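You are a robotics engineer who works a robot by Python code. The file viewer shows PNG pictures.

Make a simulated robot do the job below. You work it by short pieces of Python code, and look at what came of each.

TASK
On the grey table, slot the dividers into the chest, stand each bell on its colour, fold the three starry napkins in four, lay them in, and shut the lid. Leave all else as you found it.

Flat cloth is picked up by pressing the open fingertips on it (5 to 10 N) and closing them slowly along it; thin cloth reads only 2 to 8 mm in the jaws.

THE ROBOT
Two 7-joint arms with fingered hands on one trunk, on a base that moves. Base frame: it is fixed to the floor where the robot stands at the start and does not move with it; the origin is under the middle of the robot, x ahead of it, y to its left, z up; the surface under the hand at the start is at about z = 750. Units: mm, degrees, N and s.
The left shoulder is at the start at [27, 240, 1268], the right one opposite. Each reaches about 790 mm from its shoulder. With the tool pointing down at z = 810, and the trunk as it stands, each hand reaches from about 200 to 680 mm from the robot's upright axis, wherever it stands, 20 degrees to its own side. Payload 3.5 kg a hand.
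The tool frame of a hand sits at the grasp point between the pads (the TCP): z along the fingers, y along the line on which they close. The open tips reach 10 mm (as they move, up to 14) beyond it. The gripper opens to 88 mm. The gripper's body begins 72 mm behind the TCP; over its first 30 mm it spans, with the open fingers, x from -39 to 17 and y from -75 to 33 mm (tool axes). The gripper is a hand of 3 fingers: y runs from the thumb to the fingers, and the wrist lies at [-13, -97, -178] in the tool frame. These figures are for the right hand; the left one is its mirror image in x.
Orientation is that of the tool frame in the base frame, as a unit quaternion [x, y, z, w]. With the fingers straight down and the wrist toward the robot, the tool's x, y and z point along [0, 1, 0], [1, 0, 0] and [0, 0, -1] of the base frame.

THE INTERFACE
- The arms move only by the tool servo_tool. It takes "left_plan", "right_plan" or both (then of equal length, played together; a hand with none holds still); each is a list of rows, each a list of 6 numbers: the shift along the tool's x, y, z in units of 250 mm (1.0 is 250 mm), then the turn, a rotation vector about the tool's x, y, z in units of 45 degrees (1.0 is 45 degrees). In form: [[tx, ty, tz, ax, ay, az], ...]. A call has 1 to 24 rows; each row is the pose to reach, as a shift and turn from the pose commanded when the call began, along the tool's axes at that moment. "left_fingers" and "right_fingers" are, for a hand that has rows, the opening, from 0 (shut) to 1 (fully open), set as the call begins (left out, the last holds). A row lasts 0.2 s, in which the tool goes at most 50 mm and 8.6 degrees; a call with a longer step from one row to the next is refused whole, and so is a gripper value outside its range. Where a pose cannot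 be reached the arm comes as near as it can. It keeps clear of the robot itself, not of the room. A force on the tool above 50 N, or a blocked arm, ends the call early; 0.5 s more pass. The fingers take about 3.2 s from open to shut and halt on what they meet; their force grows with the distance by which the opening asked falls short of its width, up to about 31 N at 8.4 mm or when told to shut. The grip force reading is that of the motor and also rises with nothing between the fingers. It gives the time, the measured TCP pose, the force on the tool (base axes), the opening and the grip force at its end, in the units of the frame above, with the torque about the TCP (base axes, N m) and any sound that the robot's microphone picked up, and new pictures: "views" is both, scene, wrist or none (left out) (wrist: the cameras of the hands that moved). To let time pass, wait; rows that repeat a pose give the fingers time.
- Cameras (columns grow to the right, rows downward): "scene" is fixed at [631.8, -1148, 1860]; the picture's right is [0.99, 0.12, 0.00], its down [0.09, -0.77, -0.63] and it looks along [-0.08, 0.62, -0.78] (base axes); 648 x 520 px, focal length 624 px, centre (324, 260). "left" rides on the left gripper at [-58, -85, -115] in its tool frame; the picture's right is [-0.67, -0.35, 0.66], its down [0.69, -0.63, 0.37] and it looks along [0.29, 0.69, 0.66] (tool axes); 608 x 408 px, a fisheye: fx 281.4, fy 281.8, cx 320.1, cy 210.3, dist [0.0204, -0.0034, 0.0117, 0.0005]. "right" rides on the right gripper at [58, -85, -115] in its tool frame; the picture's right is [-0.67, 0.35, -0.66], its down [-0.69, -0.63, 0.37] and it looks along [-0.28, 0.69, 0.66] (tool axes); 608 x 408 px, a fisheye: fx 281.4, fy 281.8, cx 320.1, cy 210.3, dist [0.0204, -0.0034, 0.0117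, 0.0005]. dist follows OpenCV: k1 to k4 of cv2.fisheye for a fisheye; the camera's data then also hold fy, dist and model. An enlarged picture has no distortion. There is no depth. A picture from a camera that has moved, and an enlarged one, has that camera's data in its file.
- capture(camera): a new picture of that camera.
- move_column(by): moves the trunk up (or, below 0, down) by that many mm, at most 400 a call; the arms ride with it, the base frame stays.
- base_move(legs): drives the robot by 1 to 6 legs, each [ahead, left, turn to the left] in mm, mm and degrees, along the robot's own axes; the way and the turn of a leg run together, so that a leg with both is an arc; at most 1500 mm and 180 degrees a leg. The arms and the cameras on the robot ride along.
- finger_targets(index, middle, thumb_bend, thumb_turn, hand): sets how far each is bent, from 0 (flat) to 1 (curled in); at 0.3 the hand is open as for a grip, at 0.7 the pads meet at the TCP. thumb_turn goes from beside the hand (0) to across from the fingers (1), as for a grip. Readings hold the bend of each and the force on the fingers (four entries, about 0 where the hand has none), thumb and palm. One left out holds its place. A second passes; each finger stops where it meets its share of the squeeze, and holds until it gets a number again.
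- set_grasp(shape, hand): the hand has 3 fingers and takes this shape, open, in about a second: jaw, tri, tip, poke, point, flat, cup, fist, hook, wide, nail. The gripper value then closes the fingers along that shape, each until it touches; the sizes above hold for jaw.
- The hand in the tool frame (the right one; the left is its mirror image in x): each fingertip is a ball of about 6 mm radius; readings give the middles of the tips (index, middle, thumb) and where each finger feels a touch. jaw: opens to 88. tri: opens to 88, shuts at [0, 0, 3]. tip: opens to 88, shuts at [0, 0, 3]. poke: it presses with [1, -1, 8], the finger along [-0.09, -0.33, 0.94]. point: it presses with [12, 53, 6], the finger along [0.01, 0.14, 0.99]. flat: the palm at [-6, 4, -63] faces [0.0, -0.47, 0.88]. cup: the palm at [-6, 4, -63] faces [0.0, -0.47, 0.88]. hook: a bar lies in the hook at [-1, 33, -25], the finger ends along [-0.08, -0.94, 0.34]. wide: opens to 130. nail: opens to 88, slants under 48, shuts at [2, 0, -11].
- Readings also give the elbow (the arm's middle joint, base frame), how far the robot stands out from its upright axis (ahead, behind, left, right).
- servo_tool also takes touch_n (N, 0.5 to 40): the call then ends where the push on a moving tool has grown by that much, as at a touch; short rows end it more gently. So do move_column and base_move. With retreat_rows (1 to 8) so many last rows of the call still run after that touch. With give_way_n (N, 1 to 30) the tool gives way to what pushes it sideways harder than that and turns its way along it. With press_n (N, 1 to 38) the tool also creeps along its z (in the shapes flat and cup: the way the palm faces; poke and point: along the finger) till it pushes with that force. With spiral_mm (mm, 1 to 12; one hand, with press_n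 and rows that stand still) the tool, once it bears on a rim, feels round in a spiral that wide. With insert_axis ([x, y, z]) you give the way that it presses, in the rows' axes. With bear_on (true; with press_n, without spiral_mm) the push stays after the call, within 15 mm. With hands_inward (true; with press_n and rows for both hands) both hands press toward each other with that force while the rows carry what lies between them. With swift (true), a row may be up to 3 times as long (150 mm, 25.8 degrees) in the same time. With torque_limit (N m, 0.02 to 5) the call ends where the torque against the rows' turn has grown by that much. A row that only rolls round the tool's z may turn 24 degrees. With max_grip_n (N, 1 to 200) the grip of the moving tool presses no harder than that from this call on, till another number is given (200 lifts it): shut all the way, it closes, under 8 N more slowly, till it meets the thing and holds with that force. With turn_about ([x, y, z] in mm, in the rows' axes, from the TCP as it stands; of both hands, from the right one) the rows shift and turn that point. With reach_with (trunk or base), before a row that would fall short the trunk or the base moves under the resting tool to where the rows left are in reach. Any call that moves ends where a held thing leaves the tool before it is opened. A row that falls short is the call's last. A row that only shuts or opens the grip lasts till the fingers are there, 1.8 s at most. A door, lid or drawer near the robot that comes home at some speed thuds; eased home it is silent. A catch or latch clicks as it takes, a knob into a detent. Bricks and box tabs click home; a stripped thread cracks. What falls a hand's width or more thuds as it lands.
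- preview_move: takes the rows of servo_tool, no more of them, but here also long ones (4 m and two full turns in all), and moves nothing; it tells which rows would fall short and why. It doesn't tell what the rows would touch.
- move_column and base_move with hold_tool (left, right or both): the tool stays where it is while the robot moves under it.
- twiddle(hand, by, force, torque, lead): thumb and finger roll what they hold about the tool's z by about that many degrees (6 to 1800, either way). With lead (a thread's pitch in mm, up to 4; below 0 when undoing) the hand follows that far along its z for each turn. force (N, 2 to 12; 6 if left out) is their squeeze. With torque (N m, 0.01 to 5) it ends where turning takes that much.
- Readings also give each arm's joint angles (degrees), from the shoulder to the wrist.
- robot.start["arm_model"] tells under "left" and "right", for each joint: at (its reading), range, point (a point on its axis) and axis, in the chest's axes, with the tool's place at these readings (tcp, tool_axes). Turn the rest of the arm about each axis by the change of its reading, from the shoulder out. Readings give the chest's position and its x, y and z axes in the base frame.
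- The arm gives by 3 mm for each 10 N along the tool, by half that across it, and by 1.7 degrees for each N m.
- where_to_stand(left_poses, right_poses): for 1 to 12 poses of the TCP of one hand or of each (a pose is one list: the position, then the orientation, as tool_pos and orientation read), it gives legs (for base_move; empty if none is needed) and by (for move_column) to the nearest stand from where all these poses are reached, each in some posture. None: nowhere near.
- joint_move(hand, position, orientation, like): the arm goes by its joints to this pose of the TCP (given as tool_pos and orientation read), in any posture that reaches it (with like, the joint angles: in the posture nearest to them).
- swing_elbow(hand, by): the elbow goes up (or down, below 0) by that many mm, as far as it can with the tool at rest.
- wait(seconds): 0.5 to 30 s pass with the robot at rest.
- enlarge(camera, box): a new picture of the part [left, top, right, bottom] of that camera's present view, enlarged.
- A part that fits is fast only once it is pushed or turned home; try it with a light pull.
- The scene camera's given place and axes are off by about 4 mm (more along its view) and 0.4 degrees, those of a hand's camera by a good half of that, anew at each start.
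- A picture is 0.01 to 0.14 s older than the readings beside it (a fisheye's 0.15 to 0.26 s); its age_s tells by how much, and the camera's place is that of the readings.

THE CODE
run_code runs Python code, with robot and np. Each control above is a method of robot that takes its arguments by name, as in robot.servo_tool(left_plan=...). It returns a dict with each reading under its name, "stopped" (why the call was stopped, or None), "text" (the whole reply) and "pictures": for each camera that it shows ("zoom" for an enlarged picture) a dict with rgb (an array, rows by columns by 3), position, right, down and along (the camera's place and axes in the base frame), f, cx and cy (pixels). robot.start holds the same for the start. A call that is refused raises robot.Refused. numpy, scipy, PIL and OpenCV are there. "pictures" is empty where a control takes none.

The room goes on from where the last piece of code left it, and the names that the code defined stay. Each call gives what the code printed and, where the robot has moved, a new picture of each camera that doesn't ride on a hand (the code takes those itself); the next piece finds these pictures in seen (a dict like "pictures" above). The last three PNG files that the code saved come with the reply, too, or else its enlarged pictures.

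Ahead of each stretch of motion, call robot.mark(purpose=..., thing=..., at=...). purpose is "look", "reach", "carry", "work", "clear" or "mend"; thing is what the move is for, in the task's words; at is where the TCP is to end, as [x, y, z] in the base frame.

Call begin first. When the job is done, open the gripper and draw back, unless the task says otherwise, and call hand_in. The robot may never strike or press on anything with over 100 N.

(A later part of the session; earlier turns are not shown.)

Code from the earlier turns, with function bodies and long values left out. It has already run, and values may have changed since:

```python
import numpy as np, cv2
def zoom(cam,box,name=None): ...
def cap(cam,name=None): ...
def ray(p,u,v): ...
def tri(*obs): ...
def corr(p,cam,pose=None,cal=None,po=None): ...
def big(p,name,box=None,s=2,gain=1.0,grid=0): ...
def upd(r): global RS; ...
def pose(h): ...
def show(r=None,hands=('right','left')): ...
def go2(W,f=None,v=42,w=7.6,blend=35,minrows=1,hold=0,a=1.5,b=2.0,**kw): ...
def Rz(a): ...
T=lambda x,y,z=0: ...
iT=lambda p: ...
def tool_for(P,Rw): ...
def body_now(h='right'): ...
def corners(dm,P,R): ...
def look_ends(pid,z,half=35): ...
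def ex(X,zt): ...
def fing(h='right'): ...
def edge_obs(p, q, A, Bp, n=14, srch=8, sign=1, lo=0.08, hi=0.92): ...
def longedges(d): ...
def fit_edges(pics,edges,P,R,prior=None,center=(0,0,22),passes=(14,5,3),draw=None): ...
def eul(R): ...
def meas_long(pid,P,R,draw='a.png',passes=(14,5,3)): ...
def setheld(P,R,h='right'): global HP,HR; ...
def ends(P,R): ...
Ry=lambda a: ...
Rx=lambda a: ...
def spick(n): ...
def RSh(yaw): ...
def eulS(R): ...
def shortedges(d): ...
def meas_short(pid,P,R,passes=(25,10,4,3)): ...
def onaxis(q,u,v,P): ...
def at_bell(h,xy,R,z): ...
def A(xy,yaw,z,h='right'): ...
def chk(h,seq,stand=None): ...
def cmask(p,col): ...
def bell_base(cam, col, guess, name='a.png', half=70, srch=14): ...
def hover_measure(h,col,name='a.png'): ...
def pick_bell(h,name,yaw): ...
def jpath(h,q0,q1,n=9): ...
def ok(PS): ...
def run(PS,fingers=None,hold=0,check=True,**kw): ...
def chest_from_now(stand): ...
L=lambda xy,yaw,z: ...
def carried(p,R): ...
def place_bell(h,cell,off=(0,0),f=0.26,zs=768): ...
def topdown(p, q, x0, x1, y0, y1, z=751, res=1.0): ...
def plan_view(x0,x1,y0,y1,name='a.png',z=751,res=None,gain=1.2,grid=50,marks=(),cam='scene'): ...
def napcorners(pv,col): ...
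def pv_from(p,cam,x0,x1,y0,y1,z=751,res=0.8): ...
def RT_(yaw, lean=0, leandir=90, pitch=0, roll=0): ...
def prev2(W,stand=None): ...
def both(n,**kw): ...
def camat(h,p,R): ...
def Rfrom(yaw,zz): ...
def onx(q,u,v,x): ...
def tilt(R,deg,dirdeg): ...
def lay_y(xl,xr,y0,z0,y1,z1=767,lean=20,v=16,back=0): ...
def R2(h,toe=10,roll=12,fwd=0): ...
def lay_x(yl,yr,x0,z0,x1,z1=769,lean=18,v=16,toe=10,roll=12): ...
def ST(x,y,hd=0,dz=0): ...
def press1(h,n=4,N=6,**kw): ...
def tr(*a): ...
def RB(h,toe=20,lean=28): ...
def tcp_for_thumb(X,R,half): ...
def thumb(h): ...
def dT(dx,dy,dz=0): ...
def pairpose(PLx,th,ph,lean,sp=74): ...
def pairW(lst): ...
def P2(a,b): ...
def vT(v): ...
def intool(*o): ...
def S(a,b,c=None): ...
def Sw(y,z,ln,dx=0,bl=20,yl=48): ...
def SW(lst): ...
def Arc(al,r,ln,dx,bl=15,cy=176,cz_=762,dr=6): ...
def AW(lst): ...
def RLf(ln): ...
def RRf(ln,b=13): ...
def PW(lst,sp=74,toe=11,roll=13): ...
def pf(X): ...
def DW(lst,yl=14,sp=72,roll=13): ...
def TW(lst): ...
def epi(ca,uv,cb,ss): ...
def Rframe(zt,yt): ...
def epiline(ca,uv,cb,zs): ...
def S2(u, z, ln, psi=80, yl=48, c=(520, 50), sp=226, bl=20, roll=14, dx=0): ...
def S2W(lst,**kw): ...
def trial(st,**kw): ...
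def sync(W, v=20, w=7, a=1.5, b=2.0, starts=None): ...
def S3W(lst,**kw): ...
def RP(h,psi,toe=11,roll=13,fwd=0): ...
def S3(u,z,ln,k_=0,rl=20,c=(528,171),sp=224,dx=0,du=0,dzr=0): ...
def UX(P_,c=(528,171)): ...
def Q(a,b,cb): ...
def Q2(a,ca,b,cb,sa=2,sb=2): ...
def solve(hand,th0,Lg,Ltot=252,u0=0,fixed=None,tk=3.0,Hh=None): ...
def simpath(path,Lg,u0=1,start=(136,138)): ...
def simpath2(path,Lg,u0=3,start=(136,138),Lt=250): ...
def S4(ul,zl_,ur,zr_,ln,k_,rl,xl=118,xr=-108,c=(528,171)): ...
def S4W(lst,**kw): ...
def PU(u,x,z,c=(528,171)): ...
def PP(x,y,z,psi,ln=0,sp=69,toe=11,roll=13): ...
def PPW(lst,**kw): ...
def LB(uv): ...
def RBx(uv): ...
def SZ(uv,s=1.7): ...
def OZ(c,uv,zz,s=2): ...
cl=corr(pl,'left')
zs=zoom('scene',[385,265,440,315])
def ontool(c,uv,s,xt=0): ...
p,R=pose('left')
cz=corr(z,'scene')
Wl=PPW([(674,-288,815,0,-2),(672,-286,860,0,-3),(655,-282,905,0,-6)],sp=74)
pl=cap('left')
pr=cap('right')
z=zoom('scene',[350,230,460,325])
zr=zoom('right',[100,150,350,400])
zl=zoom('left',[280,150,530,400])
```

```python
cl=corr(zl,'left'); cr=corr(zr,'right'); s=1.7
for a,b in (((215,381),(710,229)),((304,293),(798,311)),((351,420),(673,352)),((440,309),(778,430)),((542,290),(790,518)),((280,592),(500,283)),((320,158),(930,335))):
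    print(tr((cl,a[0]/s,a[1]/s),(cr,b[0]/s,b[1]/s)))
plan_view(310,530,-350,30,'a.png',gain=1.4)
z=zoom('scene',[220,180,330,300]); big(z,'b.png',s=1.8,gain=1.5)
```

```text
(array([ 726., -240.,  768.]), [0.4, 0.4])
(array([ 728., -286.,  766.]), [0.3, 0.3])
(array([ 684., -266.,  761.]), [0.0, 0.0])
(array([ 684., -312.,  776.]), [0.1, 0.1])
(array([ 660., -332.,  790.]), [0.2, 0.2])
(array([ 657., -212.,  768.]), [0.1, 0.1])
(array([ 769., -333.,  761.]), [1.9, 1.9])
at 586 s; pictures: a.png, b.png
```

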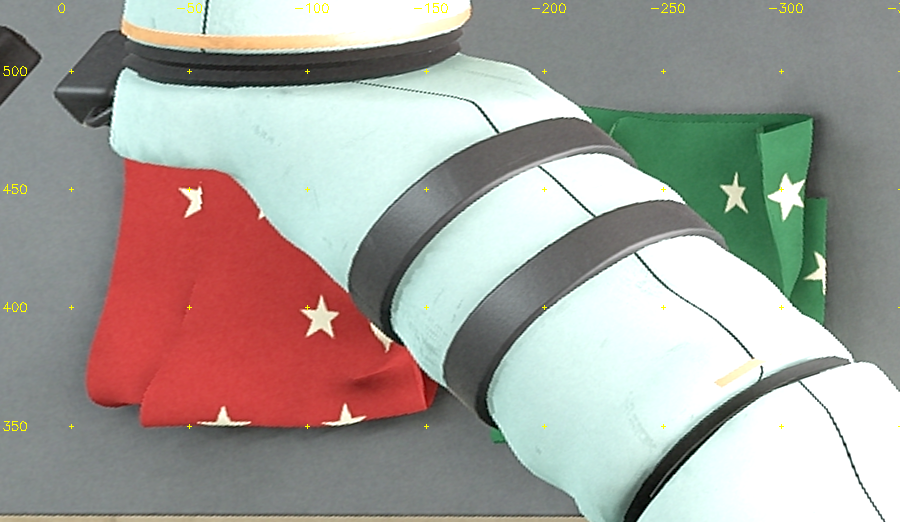

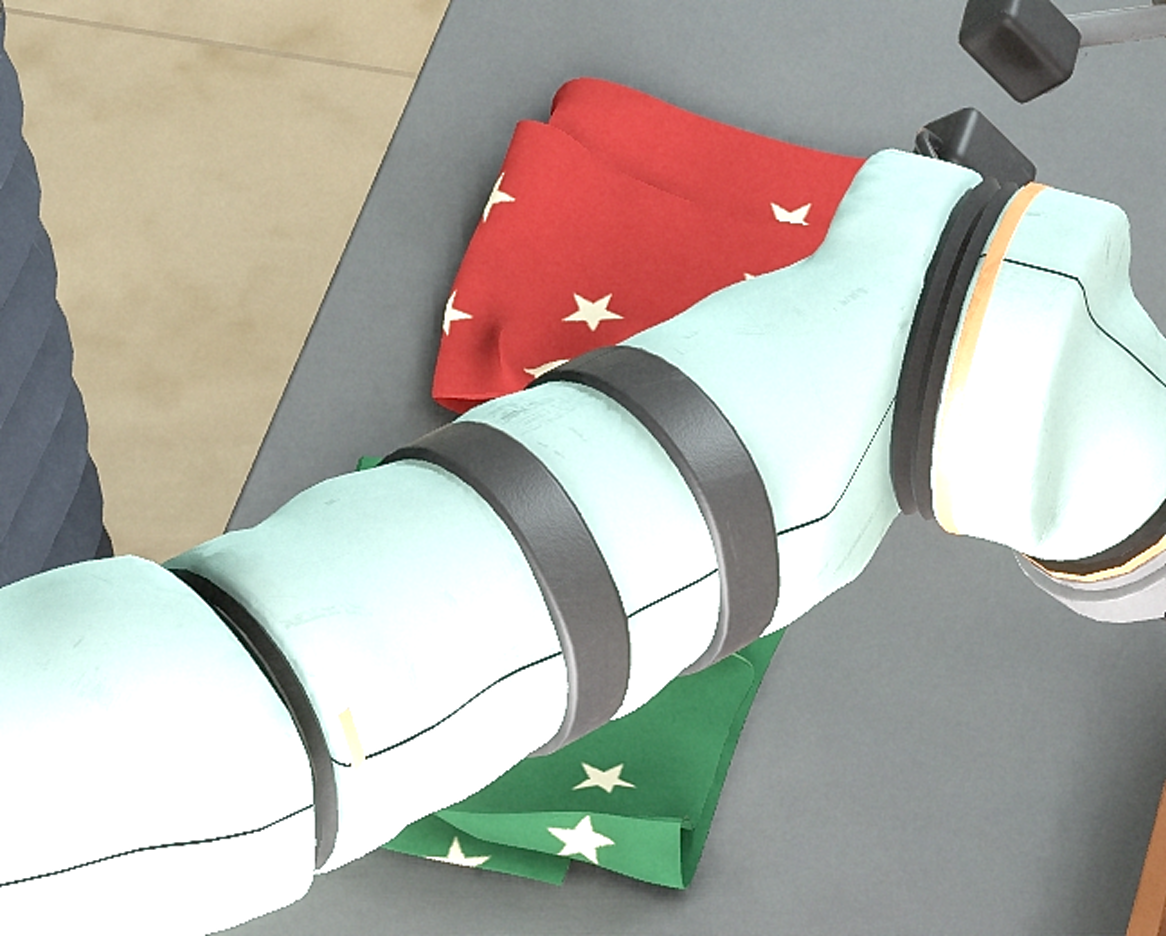

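```python
Wl=PPW([(600,-275,915,0,-5),(480,-260,885,0,-3),(385,-253,835,0,-2),(366,-253,812,0,-2)],sp=80)
robot.mark(purpose='reach',thing='green starry napkin',at=[float(x) for x in Wl['right'][-1][0]])
run(sync(Wl,v=36,w=5),{'left':0.42,'right':0.42},2); show()
pl=cap('left'); pr=cap('right')
zr=zoom('right',[100,150,400,405]); big(zr,'c.png',s=1.9,gain=1.4)
zl=zoom('left',[240,150,540,405]); big(zl,'b.png',s=1.9,gain=1.4)
z=zoom('scene',[220,210,320,305]); big(z,'a.png',s=1.7,gain=1.6)
```

```text
t 589.2 stopped: None base [17.9, -227.5, -5.9] chest [40.5, -230.3, 1132.4]
right [ 335.8 -328.2  811.9] yaw 4.7 z [-0.008  0.226 -0.974] F [-1.2, 0.3, -0.5] M [0.08, -0.04, -0.1] w 36.0 gf 0.1 elbow [276.0, -669.0, 1031.0] q [64.1, 51.7, -90.5, 143.0, 40.3, -95.4, 136.3]
left [ 343.7 -248.5  811.4] yaw -16.6 z [-0.057 -0.223 -0.973] F [-1.1, -0.4, -0.1] M [-0.02, -0.18, 0.07] w 35.8 gf 0.0 elbow [391.0, 84.0, 1028.0] q [70.9, 39.5, -93.4, 137.4, 46.5, -102.1, 145.6]
at 589 s; pictures: scene, c.png, b.png, a.png
```

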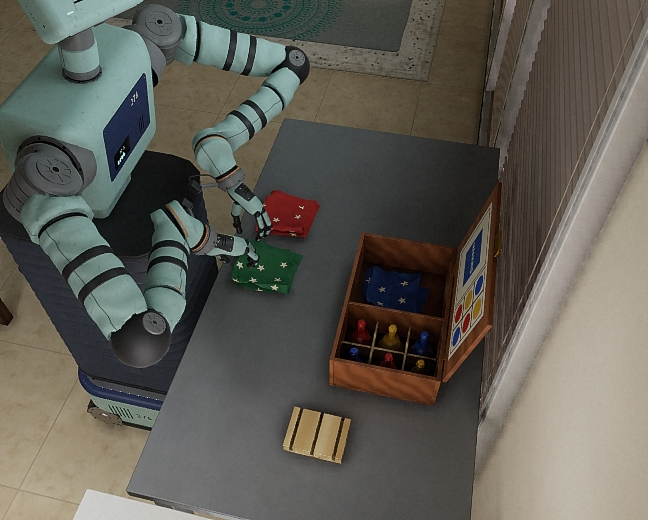

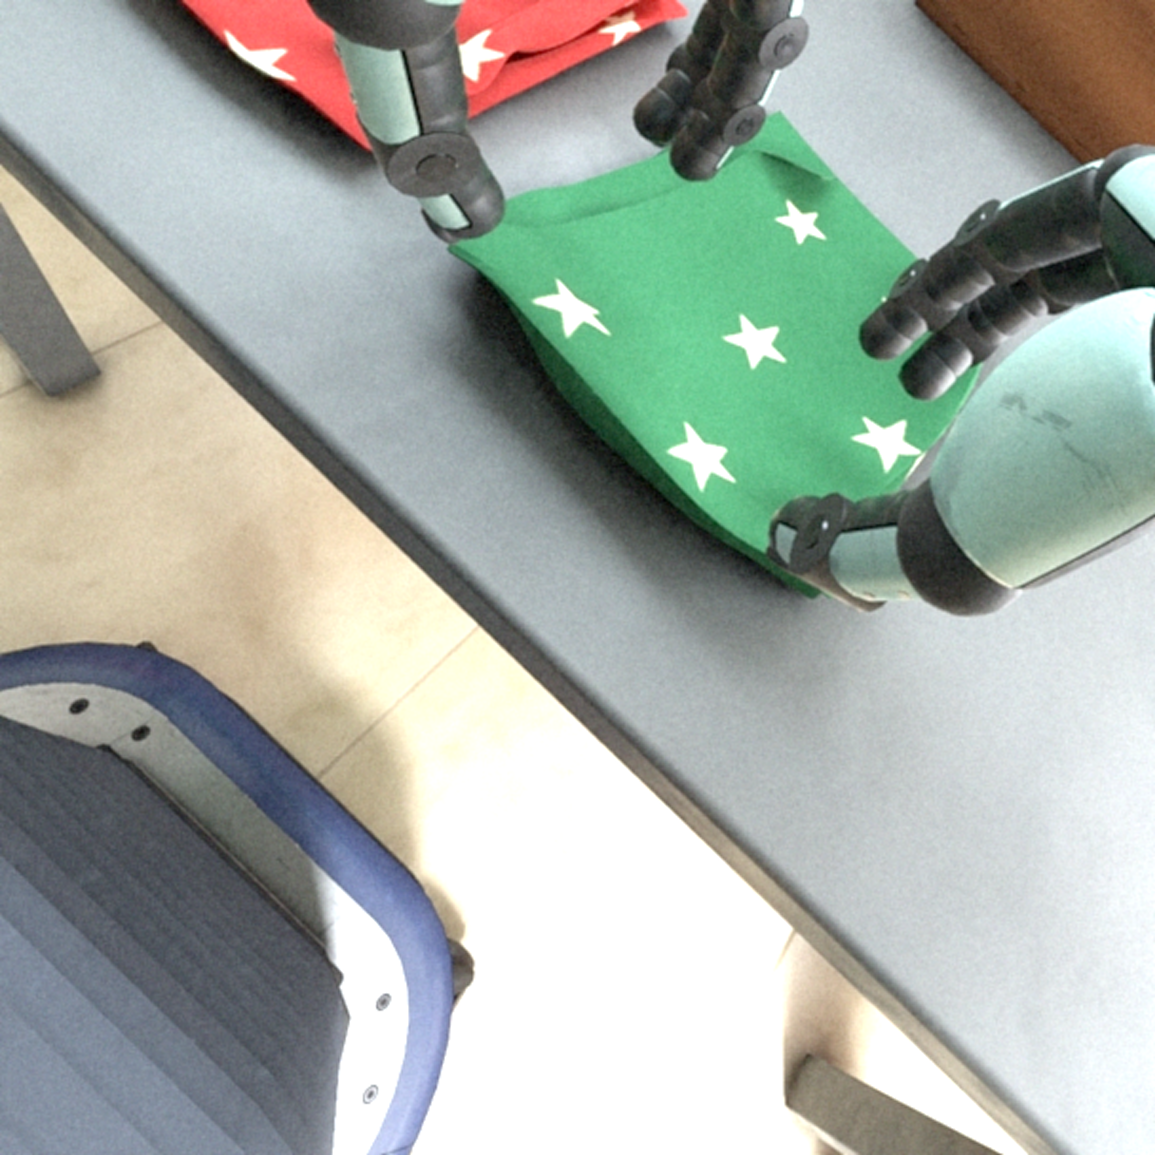

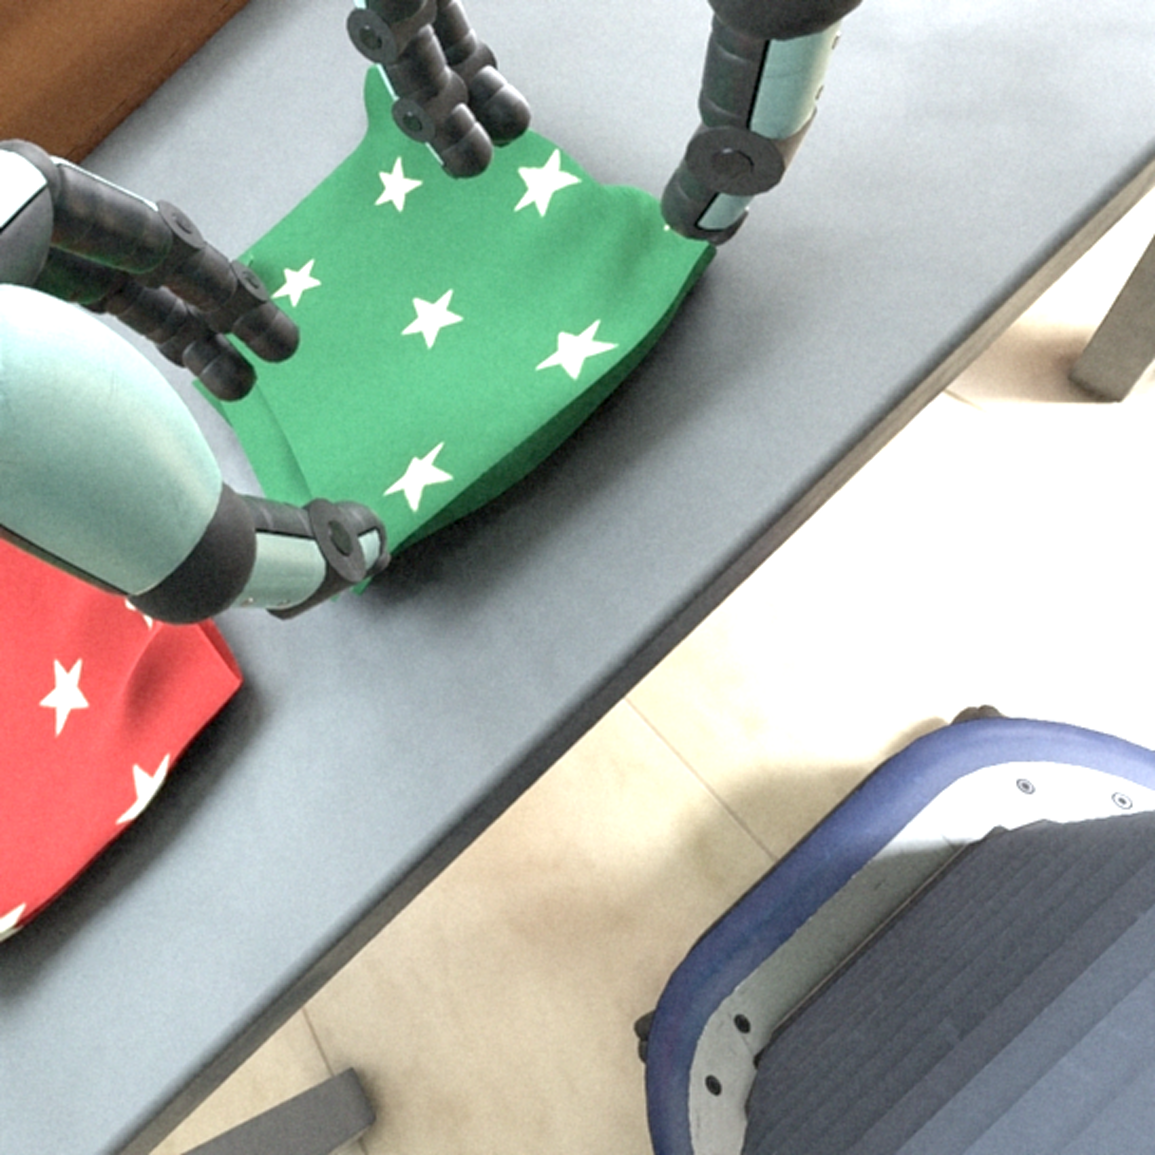

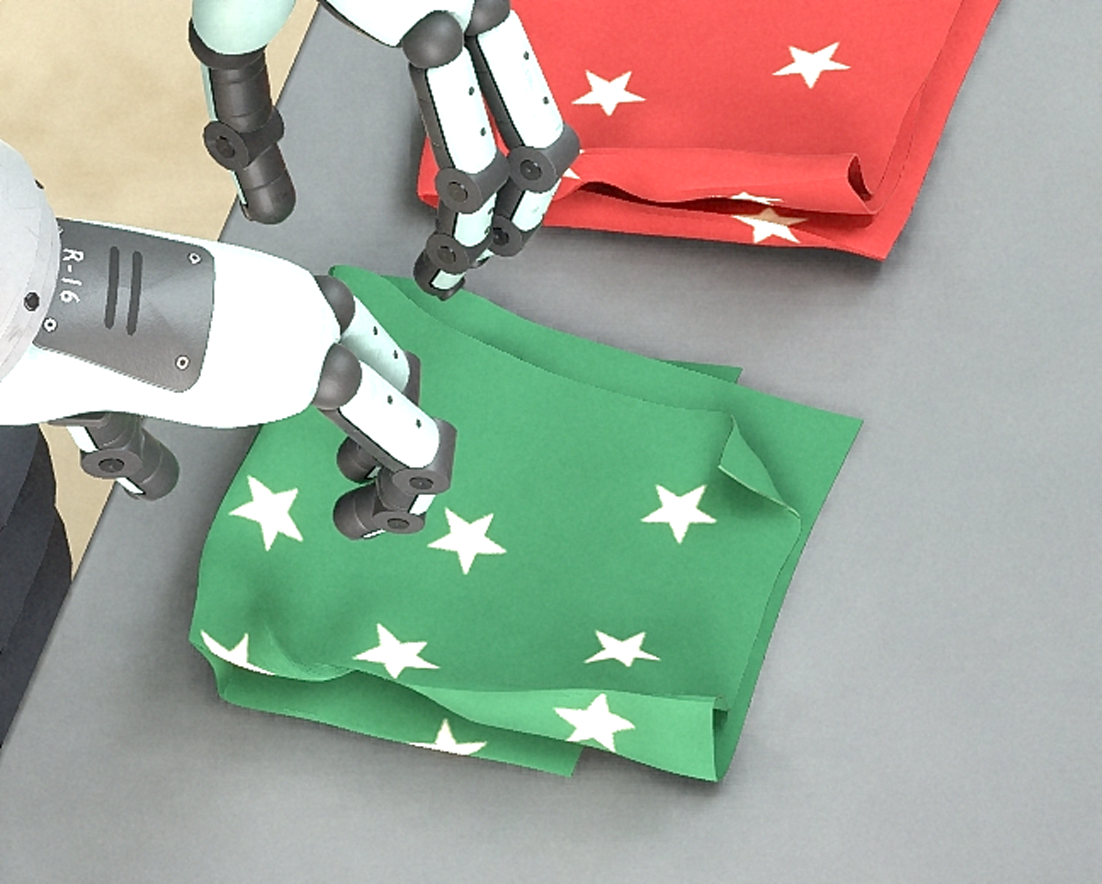

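```python
cl=corr(zl,'left'); cr=corr(zr,'right'); cz=corr(z,'scene'); s=1.9
for nm,a,b in (('star L',(420,480),(570,308)),('star M',(577,350),(702,458)),('star mid2',(432,318),(755,341)),('star R2',(546,183),(888,443)),('star far L',(296,283),(800,222)),('left end',(358,594),(450,248)),('right end',(716,250),(815,597))):
    print(nm,tr((cl,a[0]/s,a[1]/s),(cr,b[0]/s,b[1]/s)))
def curve_match(ptsA,cA,polyB,cB,s):
    polyB=np.array(polyB,float); t=np.linspace(0,len(polyB)-1,200); PB=np.c_[np.interp(t,range(len(polyB)),polyB[:,0]),np.interp(t,range(len(polyB)),polyB[:,1])]
    for a in ptsA:
        best=min(((tri((cA,a[0]/s,a[1]/s),(cB,b[0]/s,b[1]/s))) for b in PB),key=lambda q:q[1][0]); print(a,iT(best[0]).round(),best[1])
print('top ridge from scene');
for uv in ((335,268),(258,430),(215,520),(197,585),(190,640),(222,695)): print(uv,[OZ(cz,uv,zz,1.7) for zz in (752,765,775)])
print('foot via L',[OZ(cl,uv,752,s) for uv in ((440,530),(520,480),(600,405),(680,305))])
print('foot via R',[OZ(cr,uv,752,s) for uv in ((520,325),(580,415),(680,505),(780,580))])
print('ridge via L',[OZ(cl,uv,771,s) for uv in ((410,535),(480,473),(570,398),(650,335))])
print('ridge via R',[OZ(cr,uv,771,s) for uv in ((500,292),(580,376),(680,483),(750,545))])
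for nm,uv in (('bottom far-left',(741,367)),('2nd far-left',(862,421)),('bottom right',(571,776)),('top right',(718,781)),('top-layer left',(530,360)),('2nd left',(560,330))): print(nm,OZ(cz,uv,754,1.7))
```

```text
star L (array([ 362., -223.,  769.]), [0.2, 0.2])
star M (array([ 359., -271.,  766.]), [0.0, 0.0])
star mid2 (array([ 404., -258.,  753.]), [0.0, 0.0])
star R2 (array([ 402., -306.,  764.]), [0.1, 0.1])
star far L (array([ 452., -238.,  752.]), [0.0, 0.0])
left end (array([ 352., -196.,  769.]), [0.0, 0.0])
right end (array([ 360., -317.,  752.]), [0.2, 0.2])
top ridge from scene
(335, 268) [[344.9, -179.7, 752.0], [349.6, -190.2, 765.0], [353.2, -198.3, 775.0]]
(258, 430) [[342.2, -234.8, 752.0], [346.9, -244.6, 765.0], [350.5, -252.2, 775.0]]
(215, 520) [[340.6, -264.3, 752.0], [345.3, -273.8, 765.0], [349.0, -281.2, 775.0]]
(197, 585) [[342.6, -284.5, 752.0], [347.3, -293.8, 765.0], [350.9, -300.9, 775.0]]
(190, 640) [[346.2, -300.9, 752.0], [350.9, -310.0, 765.0], [354.5, -317.0, 775.0]]
(222, 695) [[358.9, -315.0, 752.0], [363.4, -323.9, 765.0], [366.9, -330.8, 775.0]]
foot via L [[357.3, -218.3, 752.0], [352.6, -240.9, 752.0], [352.2, -267.5, 752.0], [356.2, -299.6, 752.0]]
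foot via R [[358.4, -214.5, 752.0], [352.4, -242.1, 752.0], [353.5, -275.5, 752.0], [357.3, -306.9, 752.0]]
ridge via L [[353.0, -213.4, 771.0], [352.1, -234.4, 771.0], [350.1, -260.4, 771.0], [347.9, -282.6, 771.0]]
ridge via R [[352.2, -211.6, 771.0], [351.0, -238.5, 771.0], [349.1, -272.0, 771.0], [349.9, -293.3, 771.0]]
bottom far-left [454.4, -190.6, 754.0]
2nd far-left [488.2, -201.0, 754.0]
bottom right [447.5, -321.1, 754.0]
top right [481.7, -315.0, 754.0]
top-layer left [402.4, -199.9, 754.0]
2nd left [407.0, -188.8, 754.0]
at 589 s; pictures: none, as the robot has not moved
```

```python
Wd={'left':[(T(363,-222,790),R2('left',11,13,0),10),(T(363,-224,765),R2('left',11,13,0))],'right':[(T(361,-297,790),R2('right',11,13,0),10),(T(361,-297,765),R2('right',11,13,0))]}
robot.mark(purpose='reach',thing='green starry napkin',at=[float(x) for x in Wd['right'][-1][0]])
go2(Wd,v=16,hold=1); show()
z=zoom('scene',[220,215,310,300]); big(z,'a.png',s=1.6,gain=1.6)
zr=zoom('right',[150,150,350,350]); big(zr,'c.png',s=1.6,gain=1.5)
zl=zoom('left',[290,150,490,350]); big(zl,'b.png',s=1.6,gain=1.5)
print(iT(pose('left')[0]),iT(pose('right')[0]))
```

```text
t 590.5 stopped: None base [17.9, -227.5, -5.9] chest [40.4, -230.5, 1132.4]
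right [ 328.4 -331.5  764.8] yaw 5.1 z [ 0.018  0.229 -0.973] F [-2.1, -1.2, -0.4] M [0.4, -0.35, -0.14] w 36.0 gf 0.1 elbow [259.0, -669.0, 1004.0] q [58.4, 50.2, -95.7, 137.5, 26.6, -90.2, 135.4]
left [ 338.3 -259.1  764.9] yaw -16.6 z [-0.027 -0.218 -0.976] F [-0.6, -0.1, 0.8] M [0.08, 0.18, 0.11] w 35.8 gf 0.1 elbow [380.0, 69.0, 996.0] q [66.4, 34.6, -98.1, 130.1, 37.4, -100.4, 145.8]
[ 362.557 -223.903  764.9  ] [ 359.96 -296.93  764.8 ]
at 591 s; pictures: scene, a.png, c.png, b.png
```

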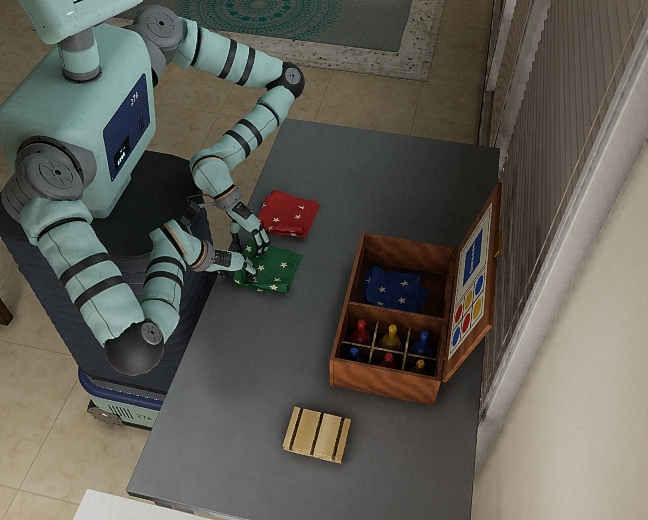

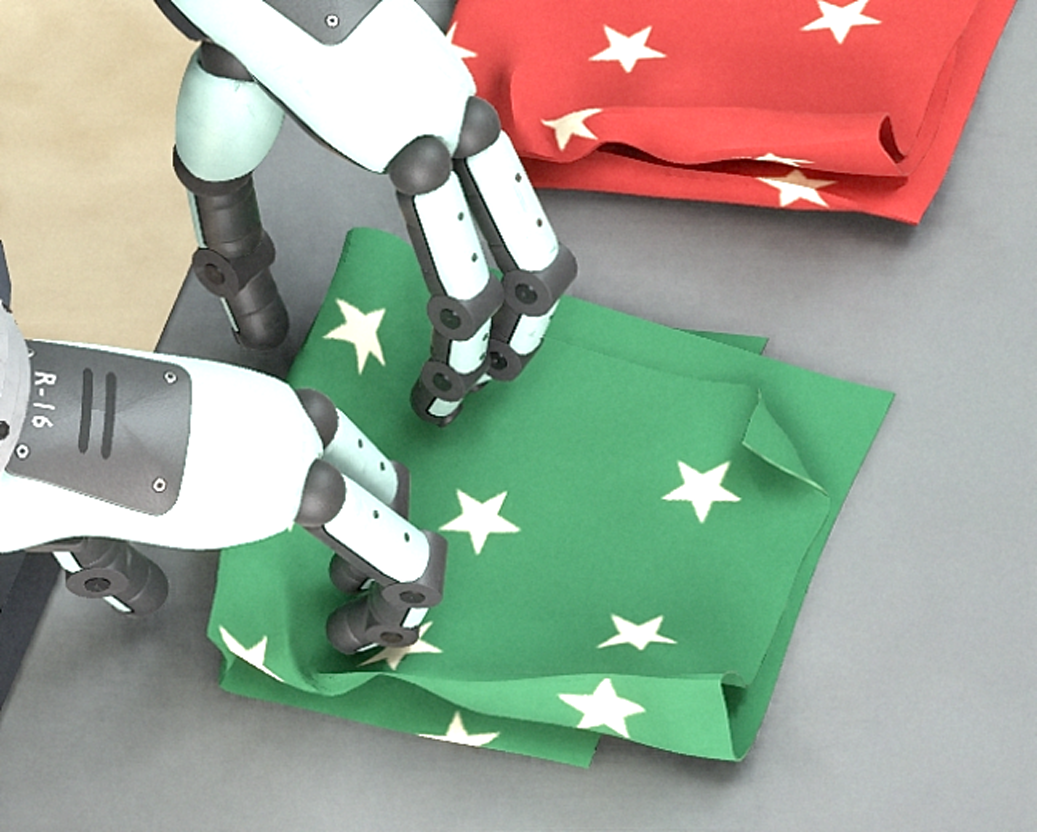

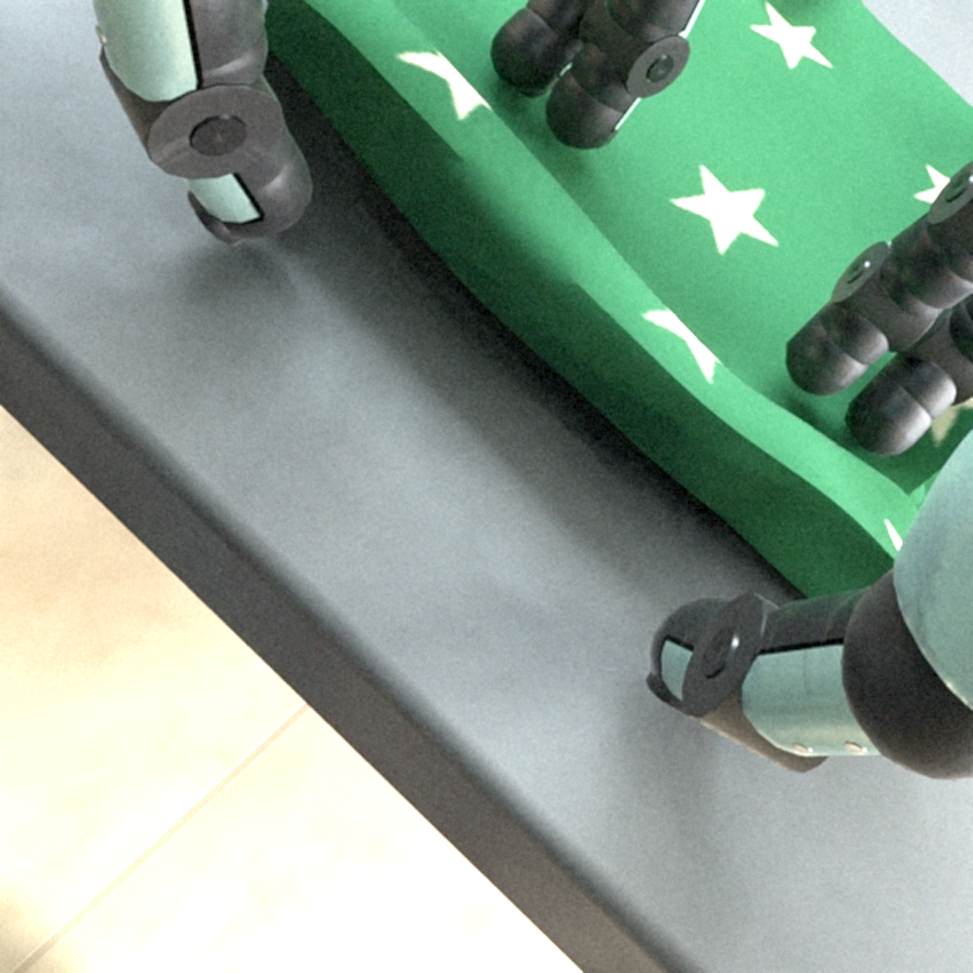

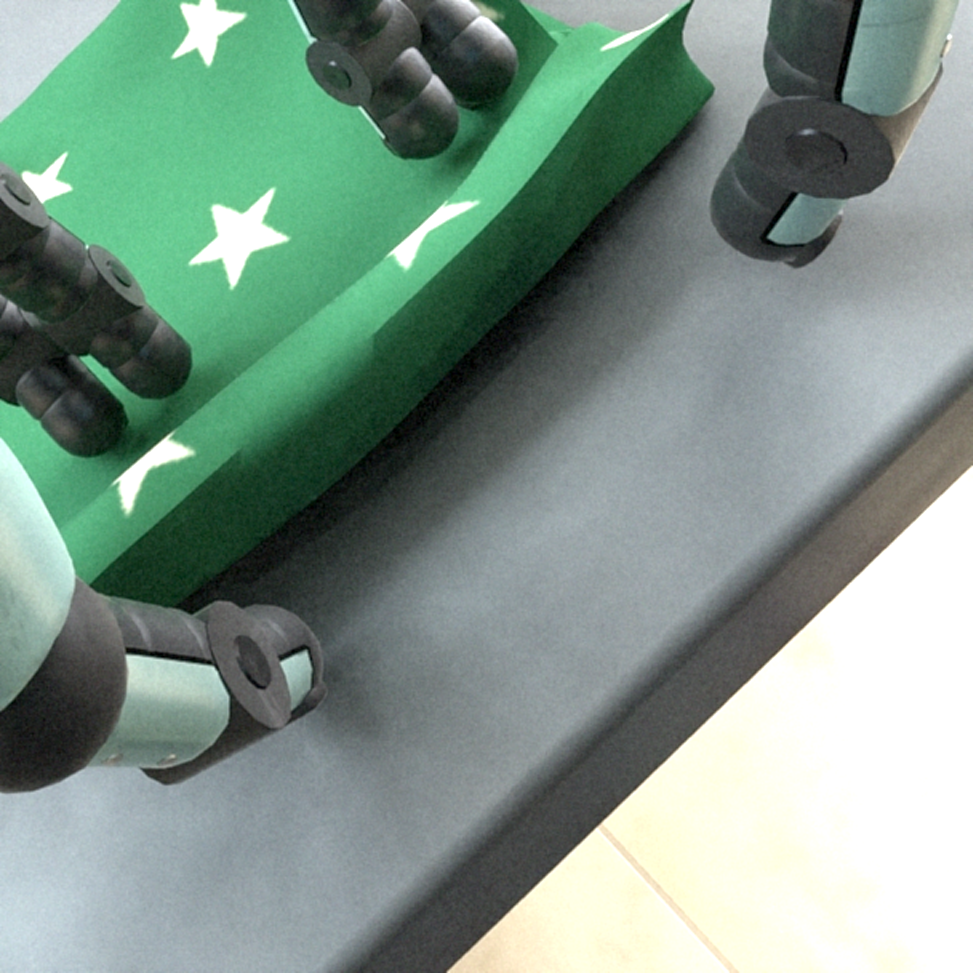

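```python
robot.mark(purpose='reach',thing='green starry napkin',at=[float(x) for x in pose('right')[0]])
rows=[[0,0,1.3/250,0,0,0]]*8
upd(robot.servo_tool(left_plan=rows,right_plan=rows,left_fingers=0,right_fingers=0,max_grip_n=14))
show(); fing('left'); fing('right')
z=zoom('scene',[220,215,310,300]); big(z,'a.png',s=1.6,gain=1.6)
zr=zoom('right',[150,110,380,340]); big(zr,'c.png',s=1.6,gain=1.5)
zl=zoom('left',[260,110,490,340]); big(zl,'b.png',s=1.6,gain=1.5)
```

```text
t 592.7 stopped: None base [17.9, -227.5, -5.9] chest [40.0, -230.3, 1132.5]
right [ 329.1 -330.9  765. ] yaw 5.0 z [ 0.019  0.23  -0.973] F [-0.1, 1.3, 2.9] M [0.07, -0.08, -0.2] w 0.0 gf 9.3 elbow [259.0, -669.0, 1004.0] q [58.4, 50.2, -95.7, 137.3, 26.6, -90.0, 135.3]
left [ 338.2 -260.   764.8] yaw -16.6 z [-0.027 -0.218 -0.976] F [-1.5, -1.8, 2.9] M [0.08, -0.13, 0.02] w 0.0 gf 14.1 elbow [380.0, 68.0, 996.0] q [66.3, 34.4, -98.1, 130.0, 37.3, -100.4, 145.7]
592.7 [[-4.7, 3.1, 3.9], [9.5, 3.8, 4.3], [-1.2, -9.4, 4.3]] [0.1, 0.1, 0.1, 0.0, 0.1, 0.1] [None, None, [-2.6, -19.4, 10.4]] 14.1
592.7 [[5.7, 4.7, 4.8], [-8.7, 4.0, 4.7], [1.2, -9.2, 4.1]] [0.0, 0.1, 0.0, 0.1, 0.1, 0.0] [None, None, [2.9, -22.3, 10.5]] 9.3
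at 594 s; pictures: scene, a.png, c.png, b.png
```

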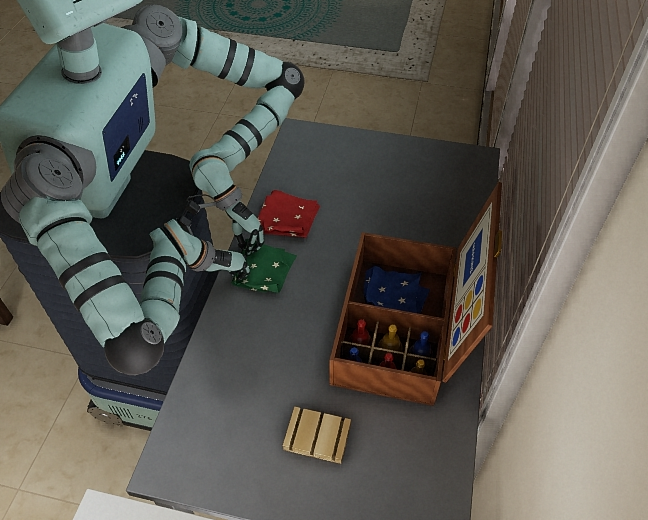

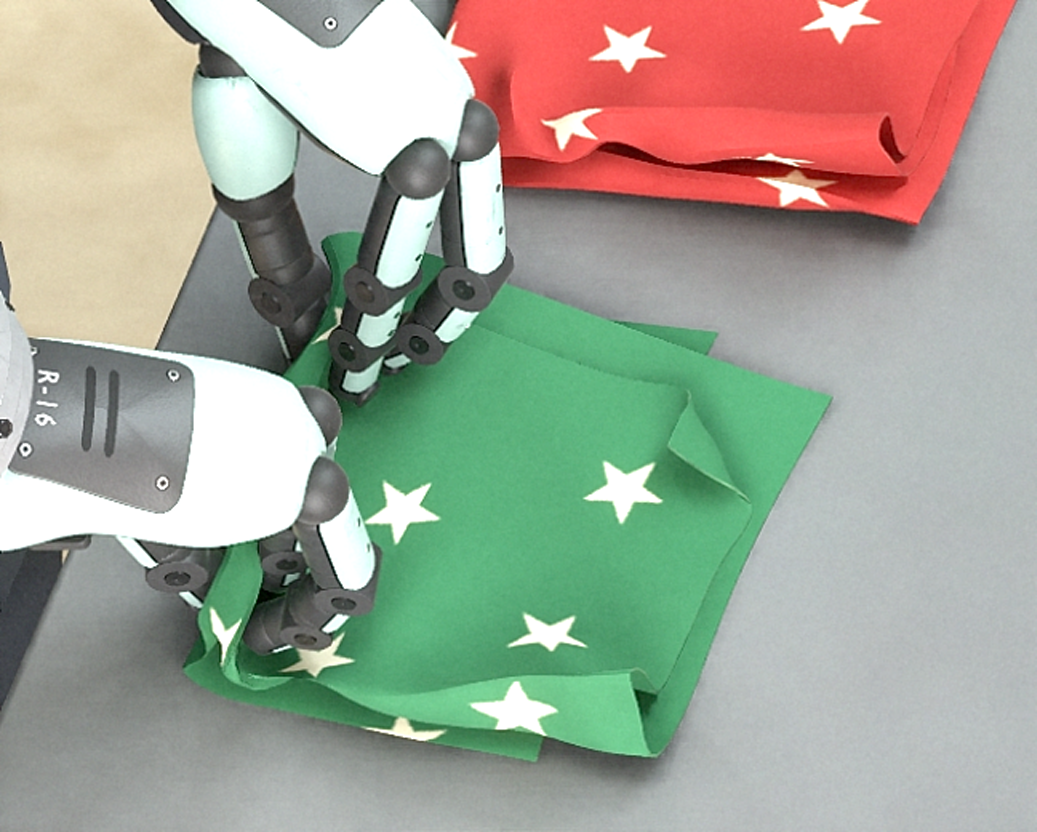

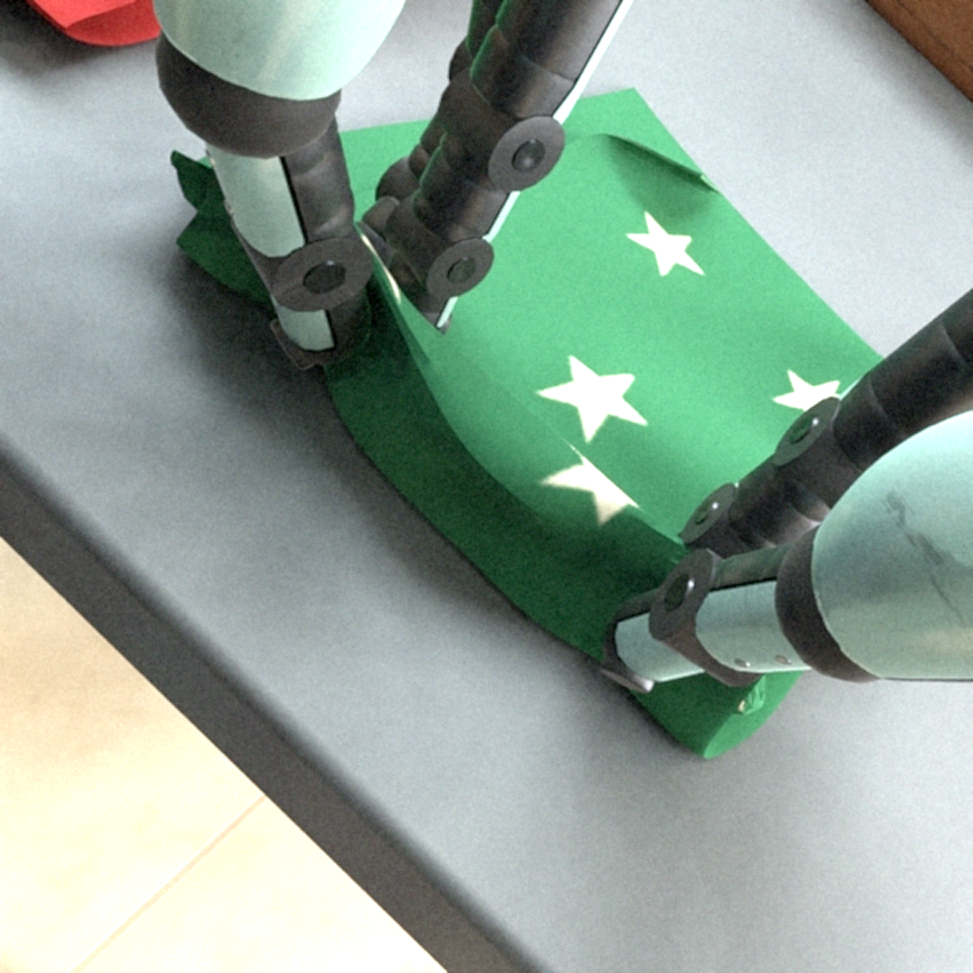

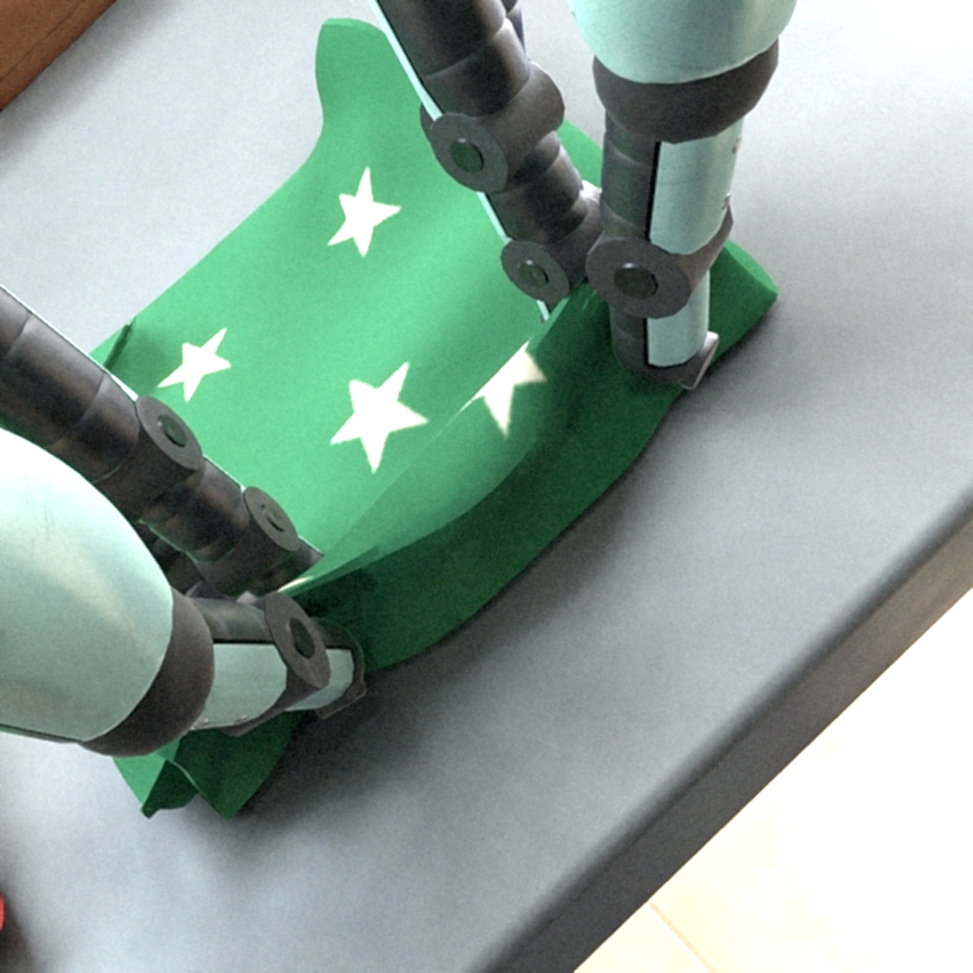

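```python
Wl=PPW([(374,-260,800,0,-2),(408,-261,860,0,-4),(460,-264,920,0,-3),(565,-274,985,0,0),(660,-282,992,0,2),(705,-285,965,0,4)],sp=72)
robot.mark(purpose='carry',thing='green starry napkin',at=[float(x) for x in Wl['right'][-1][0]])
run(sync(Wl,v=23,w=4,a=2.5),None,3); show(); fing('left'); fing('right')
pl=cap('left'); pr=cap('right')
z=zoom('scene',[360,205,460,315]); big(z,'a.png',s=1.7,gain=1.6)
zr=zoom('right',[110,120,370,380]); big(zr,'c.png',s=1.7,gain=1.6)
zl=zoom('left',[270,130,530,390]); big(zl,'b.png',s=1.7,gain=1.6)
```

```text
t 599.8 stopped: None base [17.9, -227.6, -5.9] chest [42.0, -230.7, 1133.0]
right [ 669.9 -390.9  964.8] yaw 4.8 z [ 0.091  0.212 -0.973] F [-0.9, 2.8, -0.4] M [0.28, -0.21, -0.02] w 0.0 gf 14.5 elbow [331.0, -629.0, 1148.9] q [90.1, 50.1, -75.5, 82.2, 80.7, -54.6, 69.1]
left [ 676.4 -318.8  965.1] yaw -16.4 z [ 0.051 -0.222 -0.974] F [-0.8, -3.9, -0.1] M [-0.01, -0.27, 0.34] w 0.0 gf 13.0 elbow [426.0, 7.0, 1132.0] q [92.3, 32.0, -71.5, 72.1, 74.6, -63.6, 78.9]
599.8 [[-4.8, 1.7, 2.2], [9.7, 3.9, 4.1], [0.5, -9.2, 3.4]] [0.1, 0.1, 0.1, 0.0, 0.1, 0.0] [None, None, [-2.6, -19.4, 10.4]] 13.0
599.8 [[4.3, 3.8, 4.5], [-4.0, 2.9, 5.4], [2.3, -7.7, 3.8]] [0.0, 0.0, 0.1, 0.1, 0.0, 0.1] [None, None, [2.9, -22.3, 10.5]] 14.5
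at 600 s; pictures: scene, a.png, c.png, b.png
```

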